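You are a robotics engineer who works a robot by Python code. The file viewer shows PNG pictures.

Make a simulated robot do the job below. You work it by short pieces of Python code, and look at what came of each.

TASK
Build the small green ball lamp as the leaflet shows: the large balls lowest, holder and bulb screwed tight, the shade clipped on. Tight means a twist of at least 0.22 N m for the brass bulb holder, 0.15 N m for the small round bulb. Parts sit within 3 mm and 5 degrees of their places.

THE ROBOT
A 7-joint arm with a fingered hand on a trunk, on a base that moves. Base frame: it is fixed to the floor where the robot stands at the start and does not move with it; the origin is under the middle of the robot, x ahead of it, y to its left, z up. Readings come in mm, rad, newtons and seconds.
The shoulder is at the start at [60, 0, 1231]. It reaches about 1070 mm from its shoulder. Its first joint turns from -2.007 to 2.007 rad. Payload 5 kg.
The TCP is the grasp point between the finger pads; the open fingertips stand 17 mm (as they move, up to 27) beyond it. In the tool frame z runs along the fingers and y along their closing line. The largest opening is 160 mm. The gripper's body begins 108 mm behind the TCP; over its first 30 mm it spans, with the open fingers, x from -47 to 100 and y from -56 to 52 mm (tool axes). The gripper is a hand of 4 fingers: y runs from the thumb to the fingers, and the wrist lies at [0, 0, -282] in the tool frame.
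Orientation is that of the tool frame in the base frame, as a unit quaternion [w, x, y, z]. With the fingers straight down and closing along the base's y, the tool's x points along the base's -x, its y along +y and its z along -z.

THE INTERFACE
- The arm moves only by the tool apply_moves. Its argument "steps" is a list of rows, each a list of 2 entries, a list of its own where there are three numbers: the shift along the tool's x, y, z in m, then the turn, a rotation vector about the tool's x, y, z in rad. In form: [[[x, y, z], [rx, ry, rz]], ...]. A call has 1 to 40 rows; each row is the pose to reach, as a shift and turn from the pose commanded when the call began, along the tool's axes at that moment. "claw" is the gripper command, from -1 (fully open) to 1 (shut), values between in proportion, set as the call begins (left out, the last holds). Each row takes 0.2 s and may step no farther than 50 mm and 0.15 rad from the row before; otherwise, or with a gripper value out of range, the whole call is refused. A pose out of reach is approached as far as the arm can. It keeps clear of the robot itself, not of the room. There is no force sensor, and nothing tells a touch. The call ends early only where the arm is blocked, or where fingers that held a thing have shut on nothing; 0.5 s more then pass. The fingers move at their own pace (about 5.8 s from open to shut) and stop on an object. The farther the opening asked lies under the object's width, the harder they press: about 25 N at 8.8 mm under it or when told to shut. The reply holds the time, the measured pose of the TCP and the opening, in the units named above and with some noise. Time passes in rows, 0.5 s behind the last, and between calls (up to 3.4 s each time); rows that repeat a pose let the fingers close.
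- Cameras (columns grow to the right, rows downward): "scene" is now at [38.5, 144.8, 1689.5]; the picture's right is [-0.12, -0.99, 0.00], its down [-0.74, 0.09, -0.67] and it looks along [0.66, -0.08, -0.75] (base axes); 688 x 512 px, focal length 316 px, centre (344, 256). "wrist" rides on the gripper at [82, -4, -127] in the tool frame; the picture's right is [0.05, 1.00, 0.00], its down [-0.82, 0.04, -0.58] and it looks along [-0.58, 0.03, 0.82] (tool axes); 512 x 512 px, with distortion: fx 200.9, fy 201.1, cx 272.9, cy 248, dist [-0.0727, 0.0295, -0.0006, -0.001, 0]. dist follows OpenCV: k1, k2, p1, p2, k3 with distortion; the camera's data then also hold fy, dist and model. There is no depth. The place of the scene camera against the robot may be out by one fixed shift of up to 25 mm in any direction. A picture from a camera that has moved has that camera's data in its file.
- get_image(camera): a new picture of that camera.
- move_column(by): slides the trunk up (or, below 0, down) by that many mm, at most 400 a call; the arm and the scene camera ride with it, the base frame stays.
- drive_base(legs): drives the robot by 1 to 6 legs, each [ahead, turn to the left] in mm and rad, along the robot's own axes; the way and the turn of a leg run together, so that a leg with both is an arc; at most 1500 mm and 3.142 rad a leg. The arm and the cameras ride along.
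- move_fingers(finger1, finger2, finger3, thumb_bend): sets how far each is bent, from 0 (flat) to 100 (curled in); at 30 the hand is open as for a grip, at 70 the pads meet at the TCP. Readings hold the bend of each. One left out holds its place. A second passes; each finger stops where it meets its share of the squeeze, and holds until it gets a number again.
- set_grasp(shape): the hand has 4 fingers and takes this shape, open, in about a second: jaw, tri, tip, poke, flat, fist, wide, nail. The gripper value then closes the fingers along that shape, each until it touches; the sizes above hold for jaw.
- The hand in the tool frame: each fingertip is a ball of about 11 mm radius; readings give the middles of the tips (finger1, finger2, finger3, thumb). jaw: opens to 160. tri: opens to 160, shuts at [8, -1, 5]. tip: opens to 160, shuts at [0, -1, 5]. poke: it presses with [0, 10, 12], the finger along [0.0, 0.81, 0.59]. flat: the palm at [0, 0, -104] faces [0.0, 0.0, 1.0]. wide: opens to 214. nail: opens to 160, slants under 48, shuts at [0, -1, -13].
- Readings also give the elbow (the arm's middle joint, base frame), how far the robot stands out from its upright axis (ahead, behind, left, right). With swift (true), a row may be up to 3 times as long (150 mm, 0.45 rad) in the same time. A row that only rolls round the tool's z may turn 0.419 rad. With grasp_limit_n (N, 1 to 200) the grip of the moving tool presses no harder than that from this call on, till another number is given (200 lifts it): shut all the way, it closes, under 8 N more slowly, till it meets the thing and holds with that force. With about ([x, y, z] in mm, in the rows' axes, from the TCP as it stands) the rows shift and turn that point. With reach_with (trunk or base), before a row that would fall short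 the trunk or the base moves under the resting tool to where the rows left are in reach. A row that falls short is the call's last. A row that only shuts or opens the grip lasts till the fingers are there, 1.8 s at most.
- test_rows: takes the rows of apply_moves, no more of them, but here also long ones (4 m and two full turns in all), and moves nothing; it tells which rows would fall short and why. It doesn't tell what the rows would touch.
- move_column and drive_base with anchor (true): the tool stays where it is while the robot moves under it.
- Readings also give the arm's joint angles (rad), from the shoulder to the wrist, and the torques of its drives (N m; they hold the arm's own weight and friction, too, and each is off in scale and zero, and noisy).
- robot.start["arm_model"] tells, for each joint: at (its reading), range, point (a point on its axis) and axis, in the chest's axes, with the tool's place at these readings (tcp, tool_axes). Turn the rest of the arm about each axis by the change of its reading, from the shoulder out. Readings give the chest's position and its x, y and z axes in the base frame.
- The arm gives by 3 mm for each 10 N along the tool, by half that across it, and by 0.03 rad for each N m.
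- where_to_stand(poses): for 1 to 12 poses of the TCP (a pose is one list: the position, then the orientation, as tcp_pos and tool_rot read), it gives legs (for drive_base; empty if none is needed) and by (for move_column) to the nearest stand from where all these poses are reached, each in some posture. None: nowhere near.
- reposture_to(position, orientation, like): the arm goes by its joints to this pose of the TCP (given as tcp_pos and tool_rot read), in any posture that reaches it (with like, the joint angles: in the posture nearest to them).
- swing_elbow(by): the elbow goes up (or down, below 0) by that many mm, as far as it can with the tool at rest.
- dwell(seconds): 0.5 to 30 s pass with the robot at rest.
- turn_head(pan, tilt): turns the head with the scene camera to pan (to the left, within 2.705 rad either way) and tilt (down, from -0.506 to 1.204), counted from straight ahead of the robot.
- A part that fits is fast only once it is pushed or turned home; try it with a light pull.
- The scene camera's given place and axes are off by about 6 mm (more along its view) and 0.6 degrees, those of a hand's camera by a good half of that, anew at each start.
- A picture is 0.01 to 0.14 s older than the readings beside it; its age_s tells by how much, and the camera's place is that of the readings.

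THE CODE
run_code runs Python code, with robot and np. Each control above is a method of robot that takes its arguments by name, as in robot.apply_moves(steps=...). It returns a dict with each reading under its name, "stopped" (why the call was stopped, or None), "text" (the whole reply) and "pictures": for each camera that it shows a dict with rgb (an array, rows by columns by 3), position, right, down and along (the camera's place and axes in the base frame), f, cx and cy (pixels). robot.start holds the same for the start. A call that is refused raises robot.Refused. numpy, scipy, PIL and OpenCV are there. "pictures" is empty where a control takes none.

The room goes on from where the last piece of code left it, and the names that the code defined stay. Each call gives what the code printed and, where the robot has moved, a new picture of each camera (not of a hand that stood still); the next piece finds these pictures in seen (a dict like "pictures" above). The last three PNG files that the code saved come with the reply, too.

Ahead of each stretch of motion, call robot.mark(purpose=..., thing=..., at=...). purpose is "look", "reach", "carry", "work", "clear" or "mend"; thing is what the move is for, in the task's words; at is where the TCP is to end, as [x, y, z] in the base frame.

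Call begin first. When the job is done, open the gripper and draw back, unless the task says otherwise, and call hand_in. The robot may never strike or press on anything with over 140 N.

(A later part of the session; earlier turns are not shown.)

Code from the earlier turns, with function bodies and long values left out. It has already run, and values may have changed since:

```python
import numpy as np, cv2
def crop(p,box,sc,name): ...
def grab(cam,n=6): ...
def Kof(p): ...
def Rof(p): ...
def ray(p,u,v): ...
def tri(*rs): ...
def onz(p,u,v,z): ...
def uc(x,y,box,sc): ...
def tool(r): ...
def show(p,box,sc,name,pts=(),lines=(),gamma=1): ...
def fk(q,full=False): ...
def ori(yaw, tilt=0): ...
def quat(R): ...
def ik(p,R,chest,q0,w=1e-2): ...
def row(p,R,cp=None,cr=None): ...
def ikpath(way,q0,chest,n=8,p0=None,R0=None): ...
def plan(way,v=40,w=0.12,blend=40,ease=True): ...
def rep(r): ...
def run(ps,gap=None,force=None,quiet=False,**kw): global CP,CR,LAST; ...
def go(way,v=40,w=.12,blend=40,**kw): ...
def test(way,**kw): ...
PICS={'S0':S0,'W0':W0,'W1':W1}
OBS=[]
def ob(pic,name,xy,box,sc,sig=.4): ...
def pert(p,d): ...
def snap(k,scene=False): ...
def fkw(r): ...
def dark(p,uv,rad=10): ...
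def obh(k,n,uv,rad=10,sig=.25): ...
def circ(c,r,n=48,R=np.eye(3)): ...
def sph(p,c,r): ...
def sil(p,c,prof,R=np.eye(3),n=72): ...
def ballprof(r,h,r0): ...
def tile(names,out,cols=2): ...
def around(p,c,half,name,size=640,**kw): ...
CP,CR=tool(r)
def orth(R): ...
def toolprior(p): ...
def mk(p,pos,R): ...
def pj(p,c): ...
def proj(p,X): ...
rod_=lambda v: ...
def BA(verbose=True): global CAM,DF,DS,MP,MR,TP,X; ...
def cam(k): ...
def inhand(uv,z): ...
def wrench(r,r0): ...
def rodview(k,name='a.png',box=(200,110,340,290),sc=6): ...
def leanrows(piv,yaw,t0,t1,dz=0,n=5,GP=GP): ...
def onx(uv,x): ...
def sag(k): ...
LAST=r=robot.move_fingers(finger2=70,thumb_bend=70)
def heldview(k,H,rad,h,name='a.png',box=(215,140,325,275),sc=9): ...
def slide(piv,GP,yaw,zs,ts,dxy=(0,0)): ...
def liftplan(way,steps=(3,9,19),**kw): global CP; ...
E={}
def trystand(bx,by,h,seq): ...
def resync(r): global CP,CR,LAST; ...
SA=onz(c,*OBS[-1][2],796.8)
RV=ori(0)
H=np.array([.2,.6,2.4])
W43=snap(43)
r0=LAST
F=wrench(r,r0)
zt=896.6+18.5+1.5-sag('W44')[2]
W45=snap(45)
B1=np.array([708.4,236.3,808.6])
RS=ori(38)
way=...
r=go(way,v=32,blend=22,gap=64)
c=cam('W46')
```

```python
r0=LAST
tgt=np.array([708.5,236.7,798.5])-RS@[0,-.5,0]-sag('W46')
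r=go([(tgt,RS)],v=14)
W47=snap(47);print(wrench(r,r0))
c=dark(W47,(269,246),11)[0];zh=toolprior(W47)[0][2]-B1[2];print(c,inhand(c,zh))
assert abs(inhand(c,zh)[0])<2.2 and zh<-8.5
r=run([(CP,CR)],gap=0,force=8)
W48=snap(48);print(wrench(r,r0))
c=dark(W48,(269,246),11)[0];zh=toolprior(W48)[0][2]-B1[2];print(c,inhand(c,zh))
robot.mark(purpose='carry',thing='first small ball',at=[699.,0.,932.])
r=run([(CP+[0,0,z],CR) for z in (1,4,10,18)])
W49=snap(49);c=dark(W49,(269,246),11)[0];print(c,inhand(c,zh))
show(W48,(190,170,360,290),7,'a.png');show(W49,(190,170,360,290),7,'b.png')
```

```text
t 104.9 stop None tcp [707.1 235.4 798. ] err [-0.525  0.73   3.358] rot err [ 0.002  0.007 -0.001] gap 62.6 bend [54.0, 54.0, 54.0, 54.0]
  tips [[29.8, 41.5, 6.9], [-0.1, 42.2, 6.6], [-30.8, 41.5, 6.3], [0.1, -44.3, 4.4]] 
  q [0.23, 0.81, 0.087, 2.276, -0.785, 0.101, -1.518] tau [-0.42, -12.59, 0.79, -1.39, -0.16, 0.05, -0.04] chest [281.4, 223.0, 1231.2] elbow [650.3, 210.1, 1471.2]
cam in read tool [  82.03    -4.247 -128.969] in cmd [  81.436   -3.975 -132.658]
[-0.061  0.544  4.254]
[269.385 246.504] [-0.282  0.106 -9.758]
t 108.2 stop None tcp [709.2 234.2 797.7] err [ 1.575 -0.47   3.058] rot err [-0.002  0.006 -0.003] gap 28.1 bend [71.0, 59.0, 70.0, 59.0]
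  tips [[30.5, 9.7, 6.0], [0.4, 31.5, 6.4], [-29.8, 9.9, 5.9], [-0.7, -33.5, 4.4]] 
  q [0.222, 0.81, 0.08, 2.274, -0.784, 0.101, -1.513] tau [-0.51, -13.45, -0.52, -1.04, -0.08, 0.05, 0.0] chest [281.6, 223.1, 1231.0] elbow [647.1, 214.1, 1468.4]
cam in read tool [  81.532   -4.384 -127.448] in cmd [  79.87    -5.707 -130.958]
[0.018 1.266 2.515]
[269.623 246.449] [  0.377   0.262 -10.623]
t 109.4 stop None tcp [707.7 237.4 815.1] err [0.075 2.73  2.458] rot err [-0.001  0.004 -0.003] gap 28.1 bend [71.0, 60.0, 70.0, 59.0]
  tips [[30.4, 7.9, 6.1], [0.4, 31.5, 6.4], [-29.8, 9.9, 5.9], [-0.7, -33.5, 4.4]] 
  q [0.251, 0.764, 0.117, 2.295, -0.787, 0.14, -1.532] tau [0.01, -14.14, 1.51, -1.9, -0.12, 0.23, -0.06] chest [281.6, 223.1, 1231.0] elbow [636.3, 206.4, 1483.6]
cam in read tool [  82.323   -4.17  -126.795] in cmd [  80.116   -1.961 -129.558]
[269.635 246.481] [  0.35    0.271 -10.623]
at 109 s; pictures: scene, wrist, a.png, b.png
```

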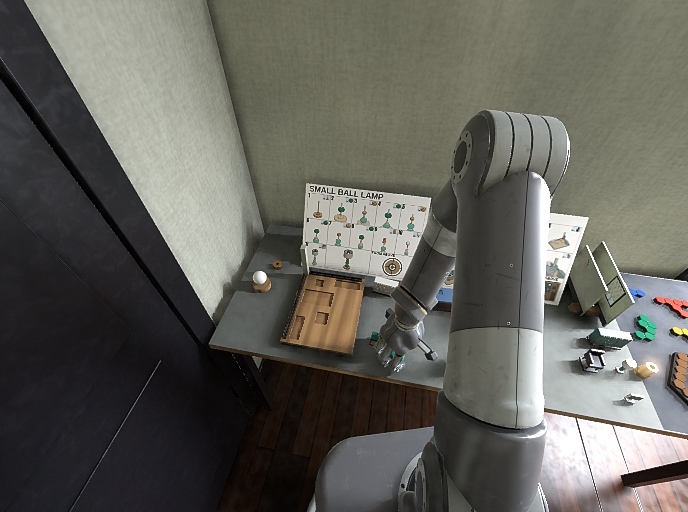

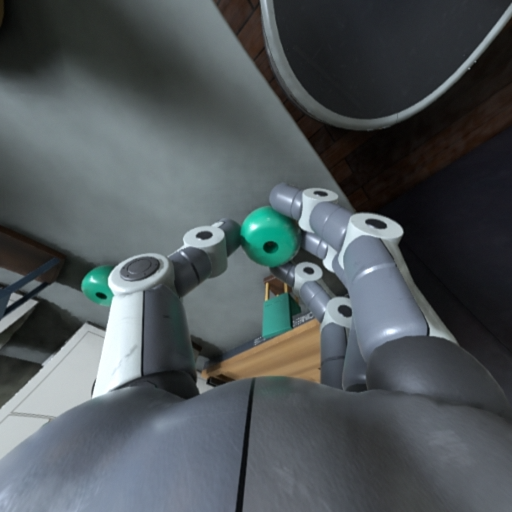

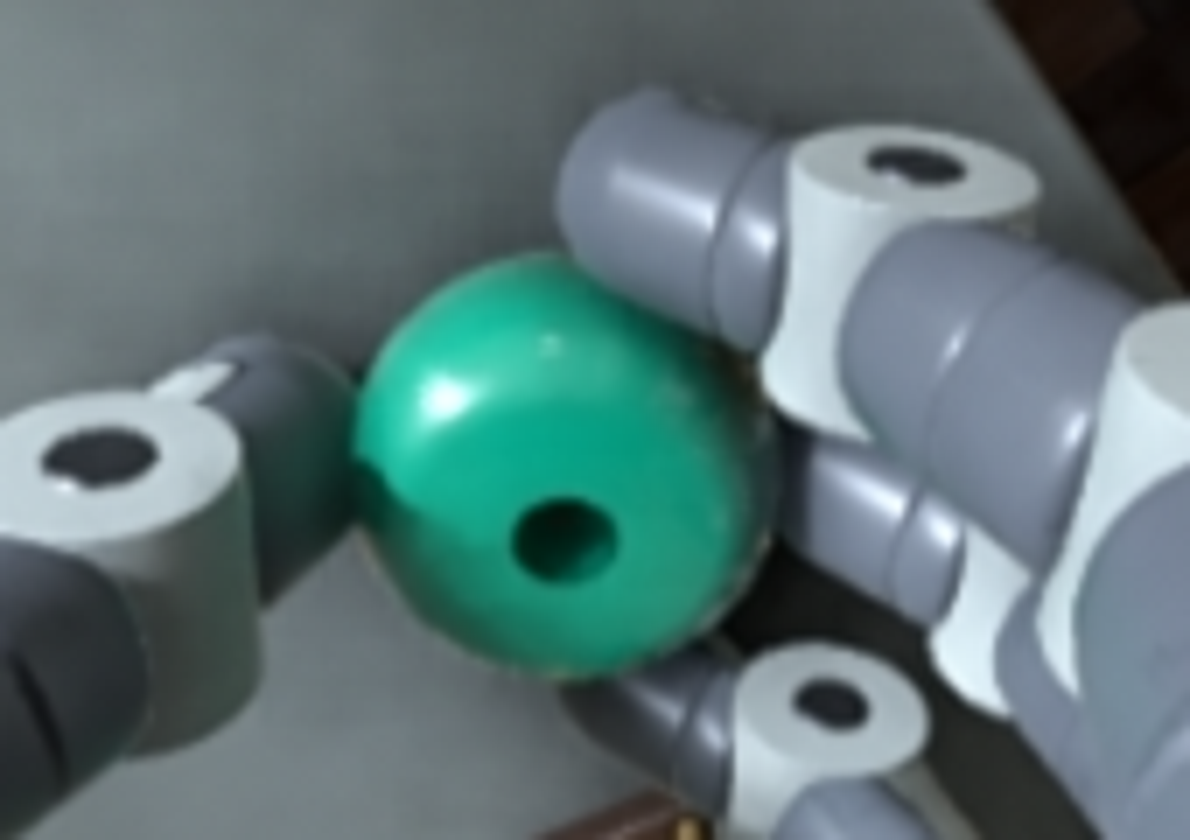

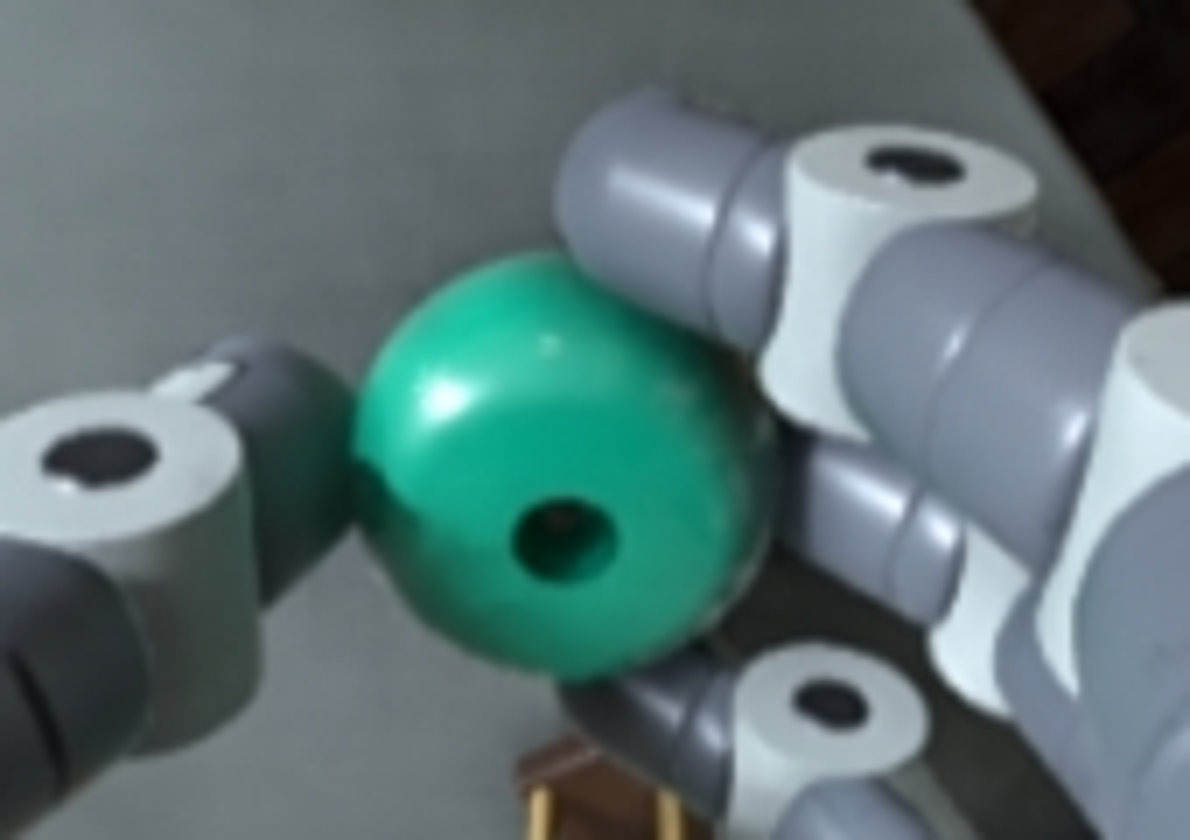

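```python
H=inhand(c,-10.2);print(H)
RODw=np.array([699.1,.6,998.3]);ES=np.mean([sag('W43'),sag('W44')],0)
pH=RODw+[0,0,28+6]-RV@H-ES
r=go([(CP+[2,-8,90],RS),([712,120,1036],ori(14)),(pH+[0,0,16],RV),(pH,RV)],v=30,blend=45)
W50=snap(50);print(dark(W50,(269,246),11)[0],sag('W50'))
heldview('W50',H,11,28,box=(215,125,325,275))
```

```text
[  0.055   0.277 -10.2  ]
t 112.9 stop None tcp [ 697.9   -1.  1024.1] err [ 0.087 -0.086  4.685] rot err [-0.002  0.002 -0.008] gap 28.0 bend [71.0, 59.0, 70.0, 60.0]
  tips [[30.4, 7.9, 6.1], [0.4, 31.5, 6.4], [-29.8, 9.9, 5.9], [-0.7, -33.5, 4.4]] 
  q [1.096, 0.323, 0.408, 2.173, -0.412, 0.791, -2.164] tau [-0.98, -11.13, 1.85, -7.72, -0.19, 0.1, 0.01] chest [281.8, 223.0, 1231.0] elbow [446.4, 113.6, 1586.1]
cam in read tool [  82.022   -4.61  -127.428] in cmd [  81.713   -3.786 -132.285]
[269.991 246.157] [ 0.096 -0.53   4.564]
hole bottom [ 697.83    -1.21  1006.178] [698.747  -0.667 998.235]
at 113 s; pictures: scene, wrist, a.png
```

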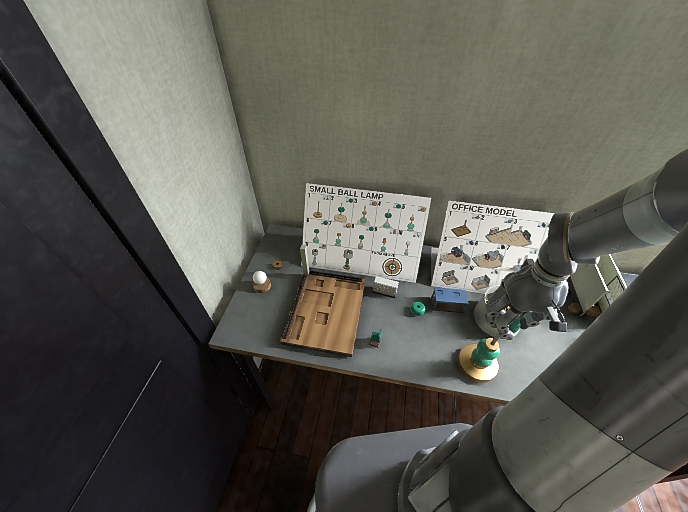

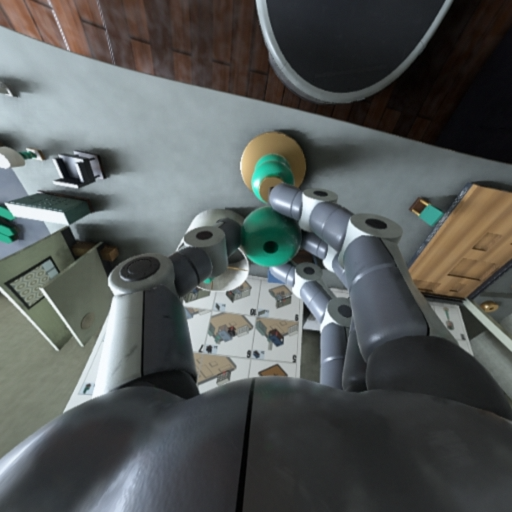

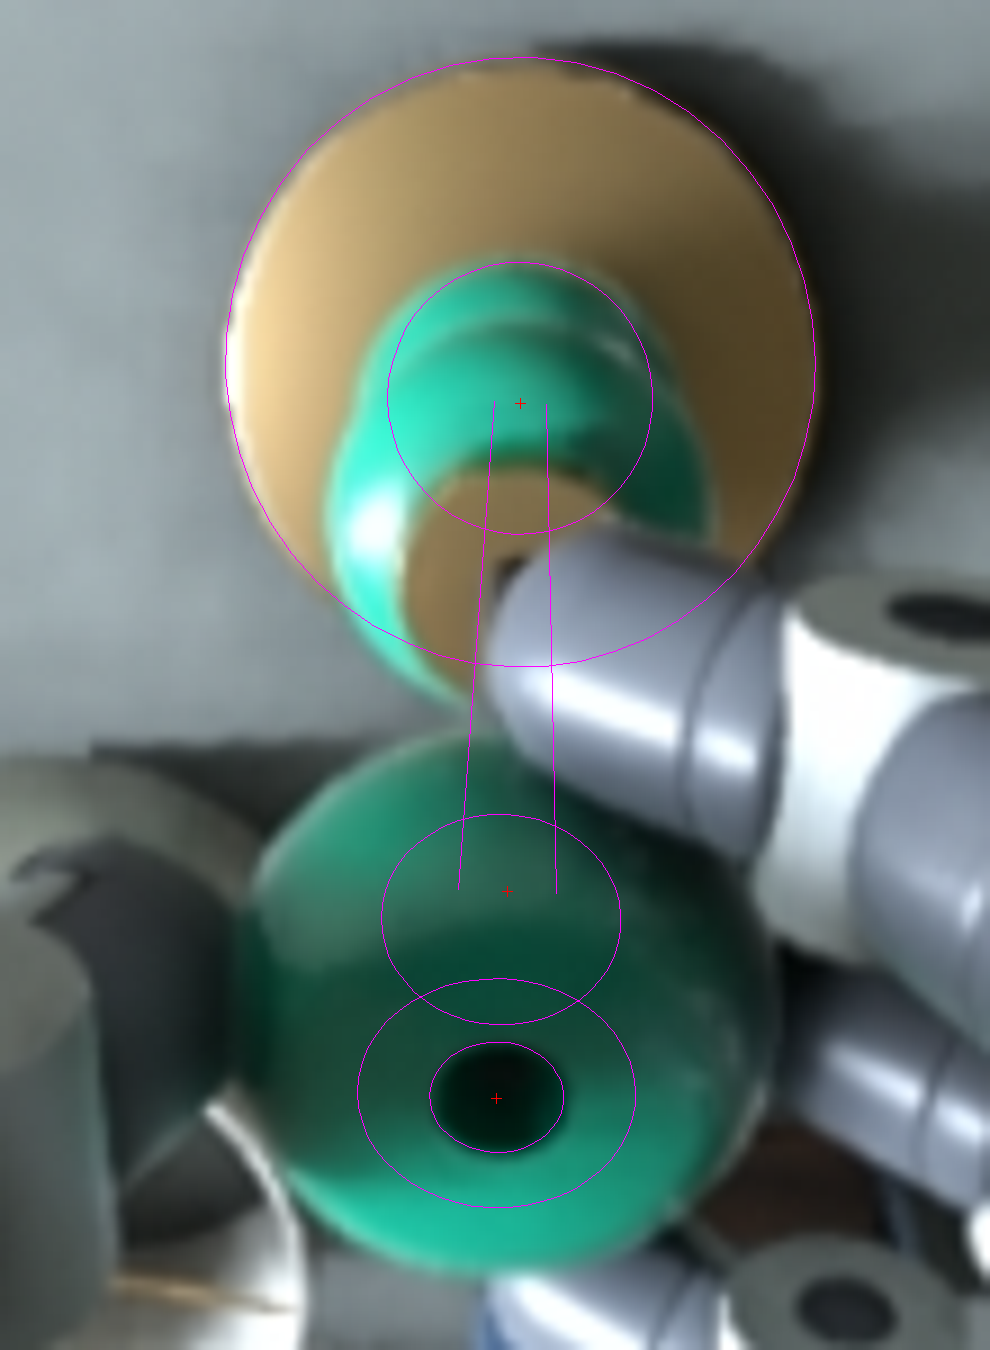

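```python
r0=LAST
r=run([(CP+[1.2,.9,-z],CR) for z in (3,6.5,9,11.5,14)])
W51=snap(51);F=wrench(r,r0);print(F,sag('W51'));heldview('W51',H,11,28,box=(215,125,325,275))
assert np.linalg.norm(F)<2.3
zt=912.8+17.8+1.5-sag('W51')[2]+1
r=go([(np.r_[CP[:2],zt],CR)],v=16)
W52=snap(52);print(wrench(r,r0),sag('W52'));heldview('W52',H,11,28,'b.png',box=(190,120,350,400),sc=4.5)
```

```text
t 114.2 stop None tcp [ 699.2    0.6 1008.1] err [0.187 0.614 2.685] rot err [-0.002  0.002 -0.008] gap 28.0 bend [71.0, 59.0, 70.0, 60.0]
  tips [[30.4, 7.9, 6.1], [0.4, 31.5, 6.4], [-29.8, 9.9, 5.9], [-0.7, -33.5, 4.4]] 
  q [1.079, 0.358, 0.394, 2.18, -0.424, 0.747, -2.126] tau [-0.66, -12.22, 2.23, -7.61, -0.12, 0.1, -0.01] chest [281.5, 223.8, 1232.6] elbow [456.5, 106.6, 1581.3]
cam in read tool [  82.016   -5.008 -126.227] in cmd [  81.613   -3.486 -129.085]
[ 0.099 -0.338 -1.625] [-0.127  0.144  2.509]
hole bottom [698.805   0.361 990.123] [698.747  -0.667 998.235]
t 115.9 stop None tcp [700.1   0.8 932.2] err [1.087 0.814 1.609] rot err [-0.002  0.002 -0.008] gap 27.6 bend [71.0, 60.0, 70.0, 59.0]
  tips [[30.4, 7.9, 6.1], [-0.3, 30.7, 6.4], [-29.8, 9.9, 5.9], [-0.7, -33.5, 4.4]] 
  q [0.997, 0.524, 0.309, 2.19, -0.485, 0.548, -1.969] tau [-2.12, -12.95, 3.83, -4.91, 0.11, 0.32, 0.03] chest [281.3, 223.6, 1232.6] elbow [498.0, 70.2, 1549.6]
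cam in read tool [  82.417   -5.516 -128.625] in cmd [  81.113   -3.786 -130.409]
[ 0.579 -3.684 -2.416] [0.703 0.594 2.592]
hole bottom [699.629   0.818 915.382] [698.747  -0.667 998.235]
at 116 s; pictures: scene, wrist, a.png, b.png
```

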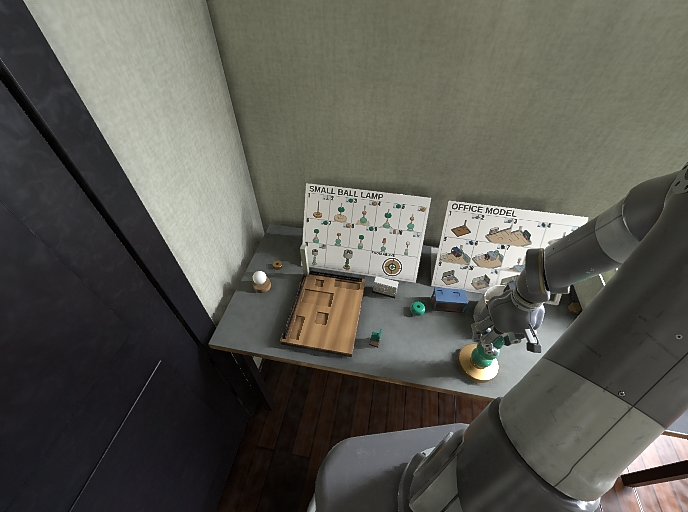

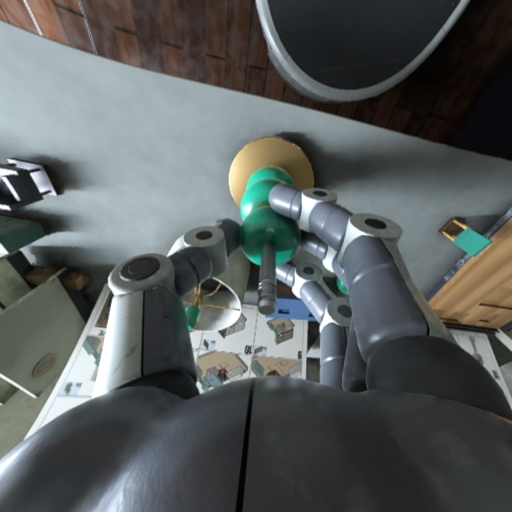

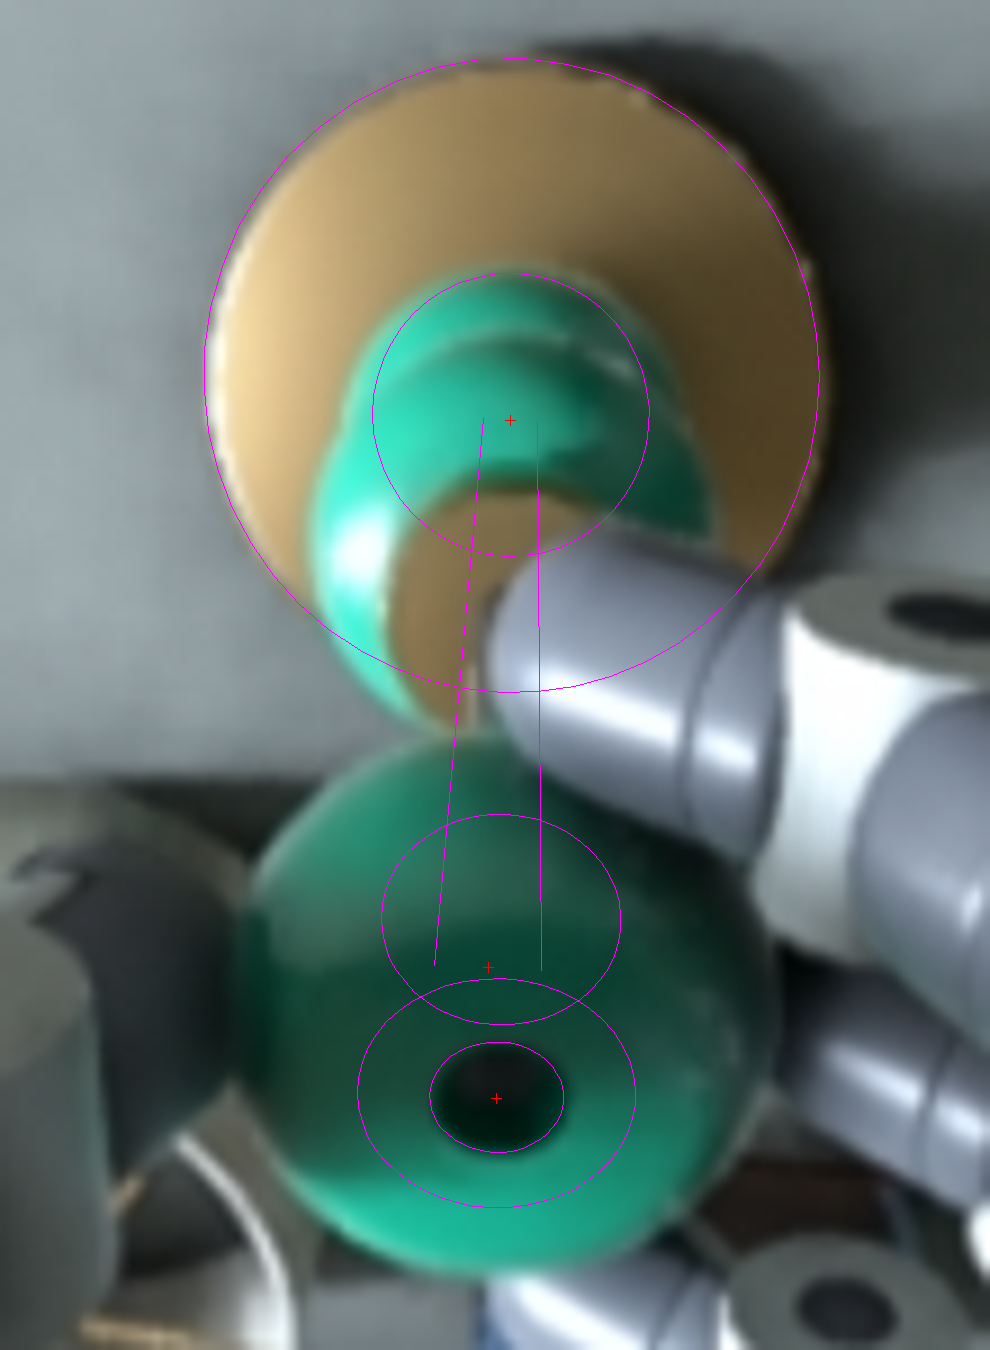

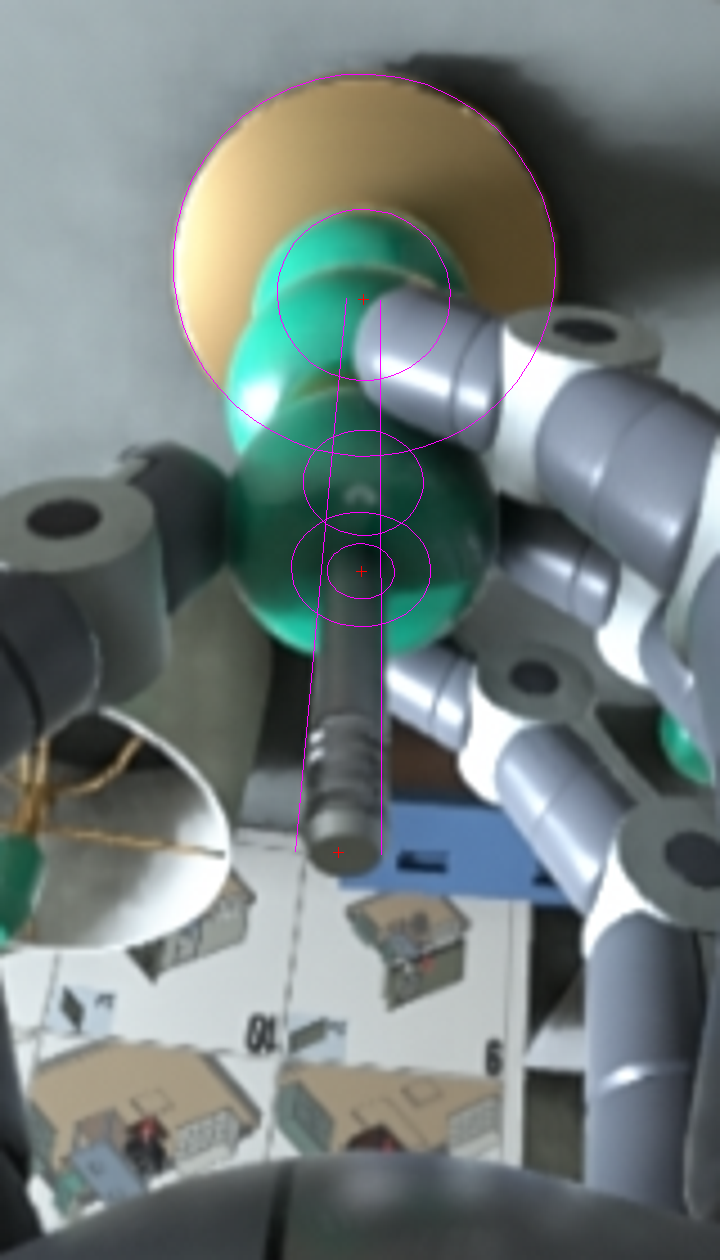

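```python
ob('W52','rodtip',(345,853),(190,120),4.5,.4)
robot.mark(purpose='clear',thing='first small ball',at=[699.,0.,1030.])
r=run([(CP+[0,0,-1.5],CR)],quiet=True)
r=run([(CP,CR)],gap=60,force=10)
W53=snap(53)
robot.mark(purpose='reach',thing='third brass spacer',at=[1050.,646.,798.])
RA=ori(10)
way=[(np.r_[CP[:2],1036],CR),([790,230,1036],ori(12)),([850,520,1025],ori(20))]
r=go(way,v=40,blend=22,gap=46)
r=robot.drive_base(legs=[[98,-0.18]]);resync(r)
way=[([1030,625,1000],RA),(np.r_[SA[:2],975]-RA@[0,-1,0]-[2.5,0,0],RA)]
test(way+[(np.r_[SA[:2],795],RA)])
r=go(way,v=35)
W54=snap(54,True)
obh('W54','spA',proj(cam('W54'),SA)[0],6)
print(onz(cam('W54'),*OBS[-1][2],796.8),sag('W54'))
around(cam('S54'),[699,0,880],45,'b.png',size=900)
```

```text
t 117.8 stop None tcp [700.2   1.8 931. ] err [1.187 1.814 1.909] rot err [-0.002  0.002 -0.008] gap 61.4 bend [55.0, 55.0, 55.0, 54.0]
  tips [[30.7, 40.3, 5.6], [0.1, 41.1, 6.6], [-30.3, 39.7, 6.0], [-0.3, -44.5, 3.0]] 
  q [0.993, 0.527, 0.307, 2.19, -0.487, 0.543, -1.963] tau [-0.54, -13.63, 2.52, -5.55, -0.12, 0.15, 0.01] chest [281.4, 223.9, 1232.6] elbow [500.0, 70.8, 1548.2]
cam in read tool [  81.516   -5.205 -126.828] in cmd [  80.113   -2.486 -128.909]
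t 121.9 stop None tcp [ 853.1  519.  1026.7] err [ 3.1 -1.   1.7] rot err [-0.004  0.001 -0.001] gap 46.7 bend [58.0, 59.0, 59.0, 58.0]
  tips [[29.8, 33.7, 6.2], [-0.6, 32.7, 6.4], [-30.0, 33.2, 7.4], [-0.1, -35.9, 4.2]] 
  q [0.049, 0.693, 0.569, 1.632, -0.74, 1.115, -1.395] tau [0.1, -17.52, 7.37, -8.51, -0.04, 0.08, 0.06] chest [281.2, 224.1, 1232.5] elbow [611.5, 283.2, 1509.5]
t 123.6 stop None tcp [ 994.9  416.3 1026.1] err [ 2.256 -0.484  2.2  ] rot err [ 0.    -0.002 -0.002] gap 46.7 bend [58.0, 59.0, 59.0, 58.0]
  tips [[29.8, 33.7, 6.2], [-0.6, 32.7, 6.4], [-30.0, 33.2, 7.4], [-0.1, -35.9, 4.2]] 
  q [0.049, 0.691, 0.571, 1.632, -0.74, 1.112, -1.393] tau [-0.81, -17.35, 6.9, -8.9, -0.1, 0.18, 0.01] chest [379.2, 230.3, 1231.4] elbow [711.5, 223.7, 1508.0]
[381.2, 228.2, -0.038]
every row is in reach
t 125.9 stop None tcp [1051.7  648.7  976.9] err [4.113 1.739 1.9  ] rot err [ 0.     0.    -0.004] gap 46.7 bend [58.0, 59.0, 59.0, 58.0]
  tips [[29.8, 33.7, 6.2], [-0.6, 32.7, 6.4], [-30.0, 33.2, 7.4], [-0.1, -35.9, 4.2]] 
  q [-0.449, 1.148, 0.468, 0.843, -0.869, 1.457, -1.382] tau [-0.37, -24.11, 6.31, -9.44, -0.03, 0.07, 0.05] chest [378.8, 230.4, 1231.4] elbow [770.2, 390.6, 1361.3]
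cam in read tool [  82.141   -4.446 -128.3  ] in cmd [  77.807   -3.097 -130.2  ]
W54 spA [269.786 172.958] [6.38  6.496]
[1050.831  646.693  796.8  ] [3.802 2.102 2.659]
at 126 s; pictures: scene, wrist, b.png
```

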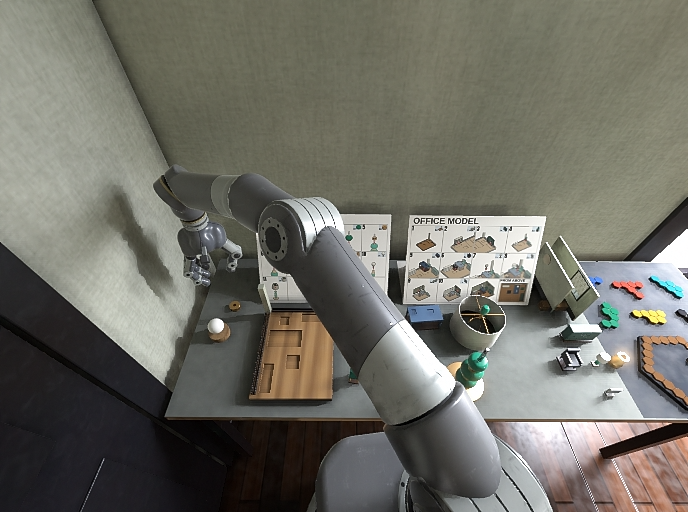

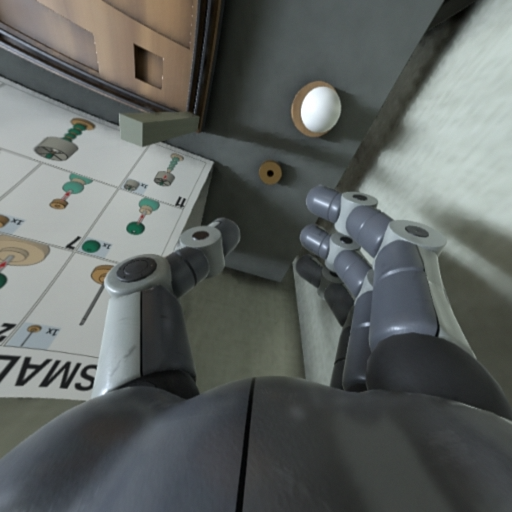

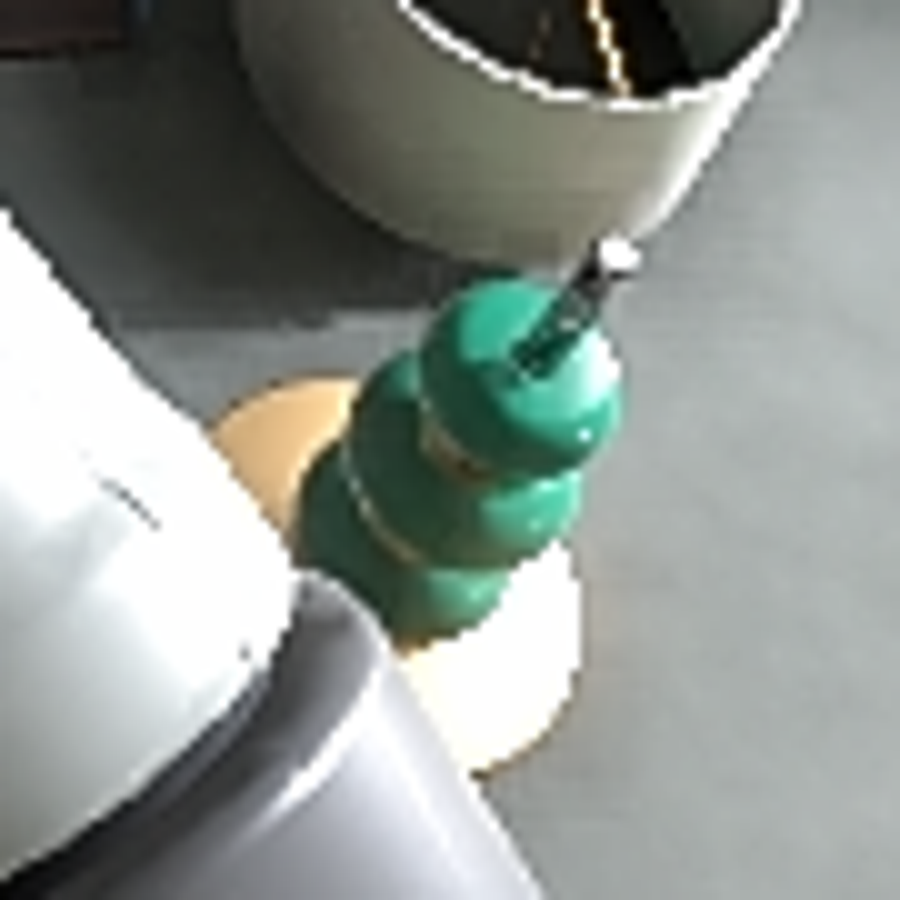

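```python
SA=onz(cam('W54'),*OBS[-1][2],796.8)
lc=onz(cam('W54'),214,161,785);print(lc,RA.T@(lc-SA))
BU=tri(ray(cam('W37'),*uc(502,757,(150,70),4.5)),ray(cam('W38'),*uc(528,1035,(170,110),5)),ray(cam('W54'),321,109));print(BU,RA.T@(BU[0]-SA))
assert (RA.T@(lc-SA))[1]<-78
p=np.r_[SA[:2],0]-RA@[0,-.5,0]-sag('W54')
r=go([(p+[0,0,828],RA)],v=26)
W55=snap(55)
obh('W55','spA',proj(cam('W55'),SA)[0],9)
print(onz(cam('W55'),*OBS[-1][2],796.8),sag('W55'),tri(*[ray(cam(o[0]),*o[2]) for o in OBS if o[1]=='spA']))
```

```text
[1054.506  560.896  785.   ] [ 11.279 -85.131  11.8  ]
(array([958.942, 686.99 , 828.924]), [0.5, 0.9, 1.2]) [ 83.495  55.642 -32.124]
t 127.8 stop None tcp [1047.5  644.3  828.1] err [ 0.558 -0.783  2.759] rot err [ 0.     0.    -0.004] gap 46.7 bend [58.0, 59.0, 59.0, 58.0]
  tips [[29.8, 33.7, 6.2], [-0.6, 32.7, 6.4], [-30.0, 33.2, 7.4], [-0.1, -35.9, 4.2]] 
  q [-0.461, 1.361, 0.442, 0.815, -0.843, 1.229, -1.286] tau [-0.15, -24.39, 5.89, -9.39, -0.1, 0.09, -0.04] chest [378.8, 230.5, 1231.4] elbow [786.5, 404.3, 1277.8]
cam in read tool [  82.474   -5.2   -127.1  ] in cmd [  82.081   -5.716 -129.859]
W55 spA [271.296 223.708] [10.274 11.687]
[1051.088  646.362  796.8  ] [ 0.308 -0.721  2.833] (array([1051.096,  646.54 ,  795.878]), [0.4, 0.2, 0.4])
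at 128 s; pictures: scene, wrist
```

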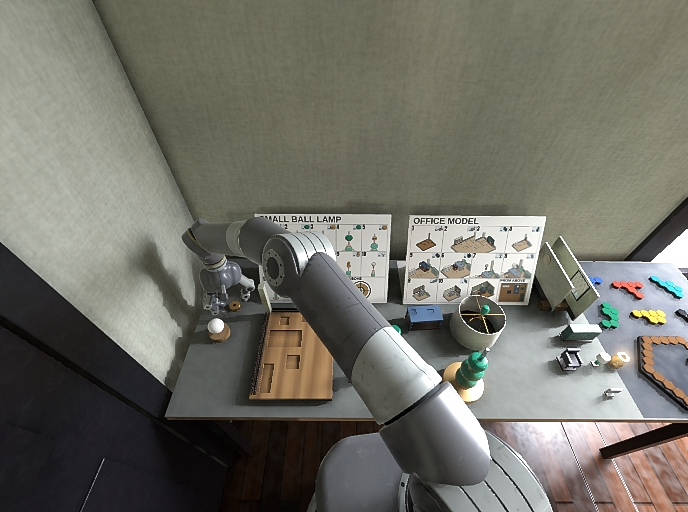

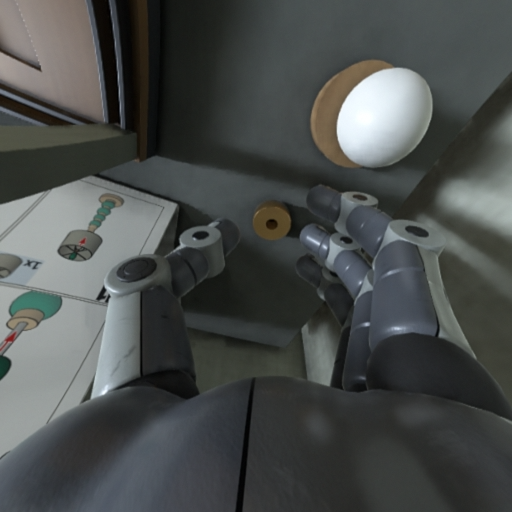

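```python
r0=LAST
tgt=np.array([1051.1,646.4,798.4])-RA@[0,-.5,0]-sag('W55')-[.5,0,0]
r=go([(tgt,RA)],v=13)
W56=snap(56);print(wrench(r,r0))
c=dark(W56,(269,238),10)[0];zh=toolprior(W56)[0][2]-796.8;print(c,inhand(c,zh))
assert abs(inhand(c,zh)[0])<2.0 and zh<2.6
r=run([(CP,CR)],gap=21,force=5)
W57=snap(57);print(wrench(r,r0))
c=dark(W57,(269,238),10)[0];zh=toolprior(W57)[0][2]-796.8;print(c,inhand(c,zh))
robot.mark(purpose='carry',thing='third brass spacer',at=[699.,0.,960.])
r=run([(CP+[0,0,z],CR) for z in (1,4,10,18)])
W58=snap(58)
show(W57,(190,170,360,290),7,'a.png',gamma=.7);show(W58,(190,170,360,290),7,'b.png',gamma=.7)
show(W55,(0,170,190,400),4.5,'c.png',gamma=.8)
```

```text
t 129.1 stop None tcp [1050.9  646.2  798.3] err [ 0.695 -1.414  2.733] rot err [ 0.006 -0.001 -0.002] gap 46.9 bend [58.0, 59.0, 59.0, 58.0]
  tips [[29.8, 33.7, 6.2], [-0.6, 32.7, 6.4], [-30.0, 32.9, 6.1], [-0.1, -35.9, 4.2]] 
  q [-0.478, 1.436, 0.436, 0.731, -0.841, 1.223, -1.306] tau [-0.07, -23.38, 5.09, -7.96, -0.09, 0.12, 0.03] chest [378.7, 230.4, 1231.5] elbow [782.0, 408.1, 1249.4]
cam in read tool [  81.259   -4.349 -127.932] in cmd [  81.153   -6.419 -130.433]
[0.248 0.313 2.12 ]
[268.597 236.775] [ 0.296 -0.705  2.289]
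t 130.2 stop None tcp [1052.4  645.2  798.5] err [ 2.195 -2.414  2.933] rot err [ 0.002  0.    -0.004] gap 32.2 bend [63.0, 62.0, 63.0, 62.0]
  tips [[29.7, 25.2, 6.6], [0.2, 26.0, 6.2], [-29.8, 23.6, 5.1], [0.3, -27.7, 4.0]] 
  q [-0.48, 1.44, 0.433, 0.726, -0.843, 1.232, -1.307] tau [-1.07, -23.35, 5.71, -8.41, 0.12, -0.05, -0.01] chest [378.7, 230.3, 1231.4] elbow [784.6, 408.9, 1246.4]
cam in read tool [  83.395   -2.758 -125.82 ] in cmd [  81.686   -5.411 -128.733]
[ 0.048 -1.158  2.276]
[270.393 237.241] [0.677 0.66  1.133]
t 131.6 stop None tcp [1052.6  646.3  814.8] err [ 2.395 -1.314  1.233] rot err [ 0.002  0.    -0.004] gap 30.9 bend [64.0, 62.0, 64.0, 62.0]
  tips [[30.5, 23.7, 6.0], [0.4, 26.2, 6.9], [-29.2, 23.5, 5.2], [0.3, -27.7, 4.0]] 
  q [-0.464, 1.408, 0.466, 0.752, -0.878, 1.251, -1.3] tau [-0.84, -25.49, 5.99, -9.44, -0.02, 0.21, -0.03] chest [378.5, 229.7, 1231.2] elbow [784.4, 405.5, 1258.6]
cam in read tool [  83.132   -3.    -128.92 ] in cmd [  81.037   -4.612 -130.133]
at 132 s; pictures: scene, wrist, a.png, b.png, c.png
```

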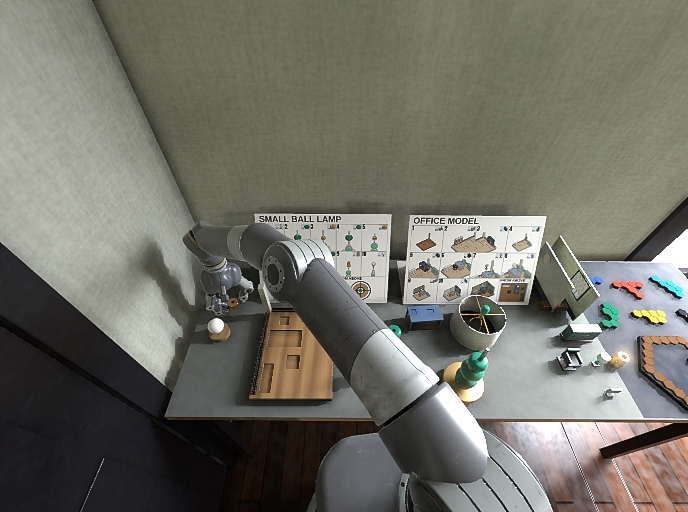

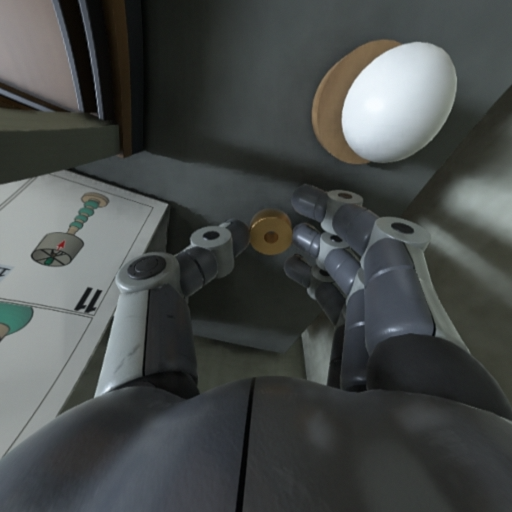

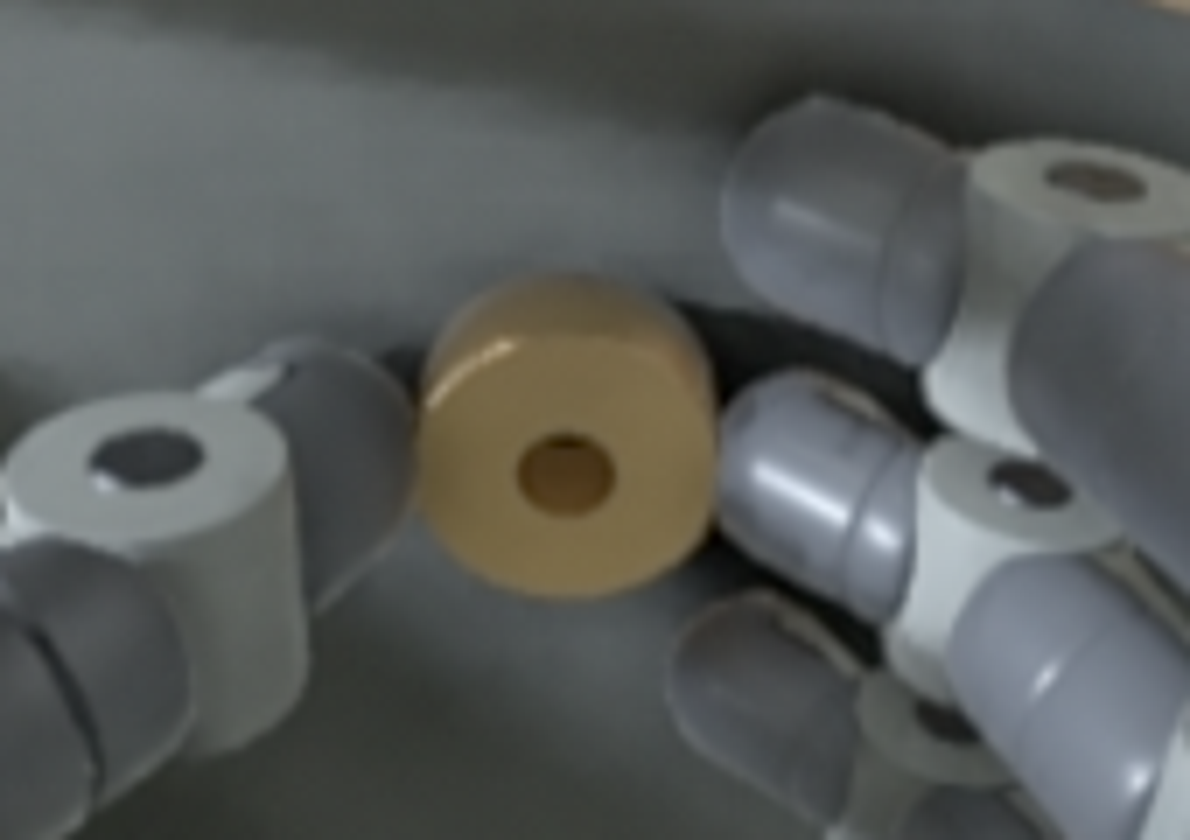

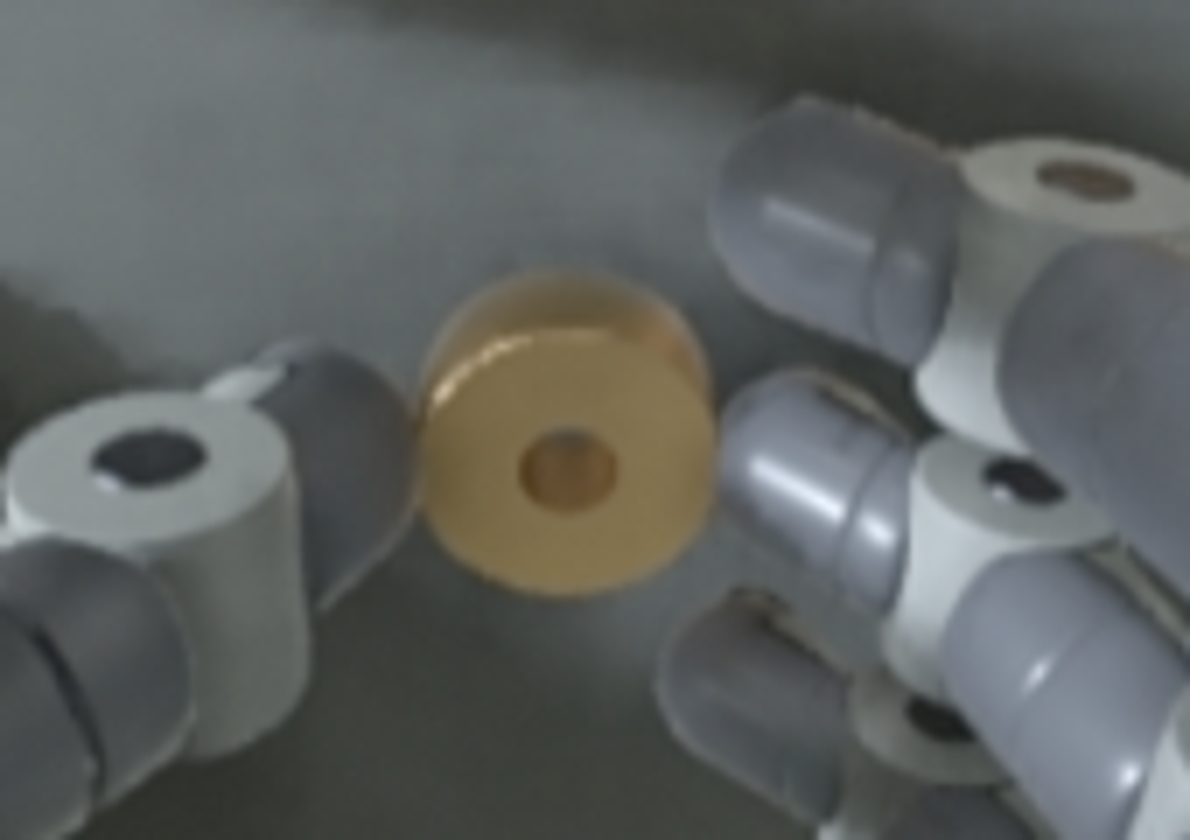

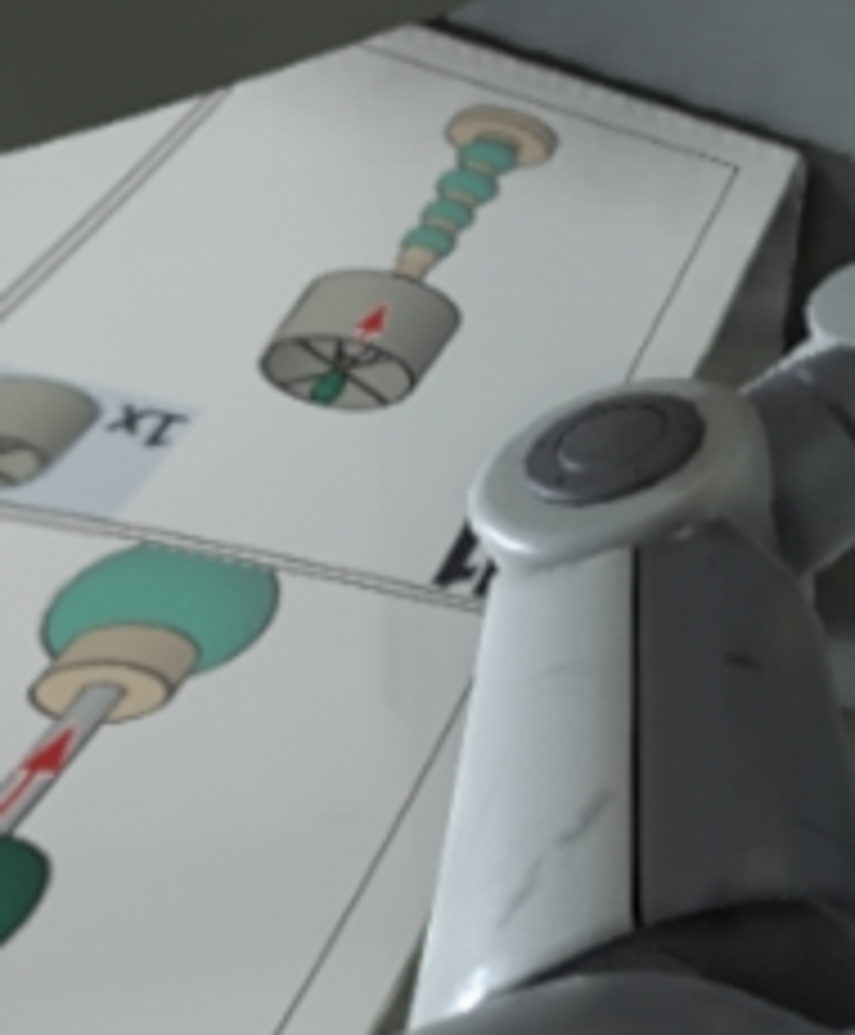

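```python
RV=ori(-10)
H=inhand((270.6,236.7),2.0);print(H)
pH=RODw+[0,0,16+7]-RV@H-[0.5,0,2.5]
way=[(np.r_[CP[:2],1005]+[-5,0,0],RA),([930,480,1030],ori(5)),([800,150,1040],ori(-5)),(pH+[0,0,18],RV),(pH,RV)]
test(way,v=38)
r=go(way,v=38,blend=40)
W59=snap(59,True);print(sag('W59'))
ROD=RODw.copy()
heldview('W59',H,16.6,16,box=(215,125,325,265))
```

```text
[0.623 0.81  2.   ]
every row is in reach
t 137.5 stop None tcp [ 699.2    0.6 1022.9] err [0.127 0.906 2.1  ] rot err [-0.002  0.004 -0.002] gap 29.9 bend [64.0, 62.0, 64.0, 63.0]
  tips [[30.5, 23.7, 6.0], [0.2, 26.1, 5.0], [-29.2, 23.5, 5.2], [0.3, -27.7, 4.0]] 
  q [0.972, 0.152, 0.302, 2.409, -0.264, 0.689, -2.208] tau [-1.1, -8.83, 0.3, -7.01, -0.15, 0.06, 0.03] chest [377.8, 229.0, 1232.1] elbow [500.8, 150.0, 1607.8]
cam in read tool [  81.893   -5.146 -126.477] in cmd [  81.451   -3.796 -128.9  ]
[-0.65   0.365  1.65 ]
hole bottom [ 697.879    0.944 1004.451] [699.1   0.6 998.3]
at 137 s; pictures: scene, wrist, a.png
```

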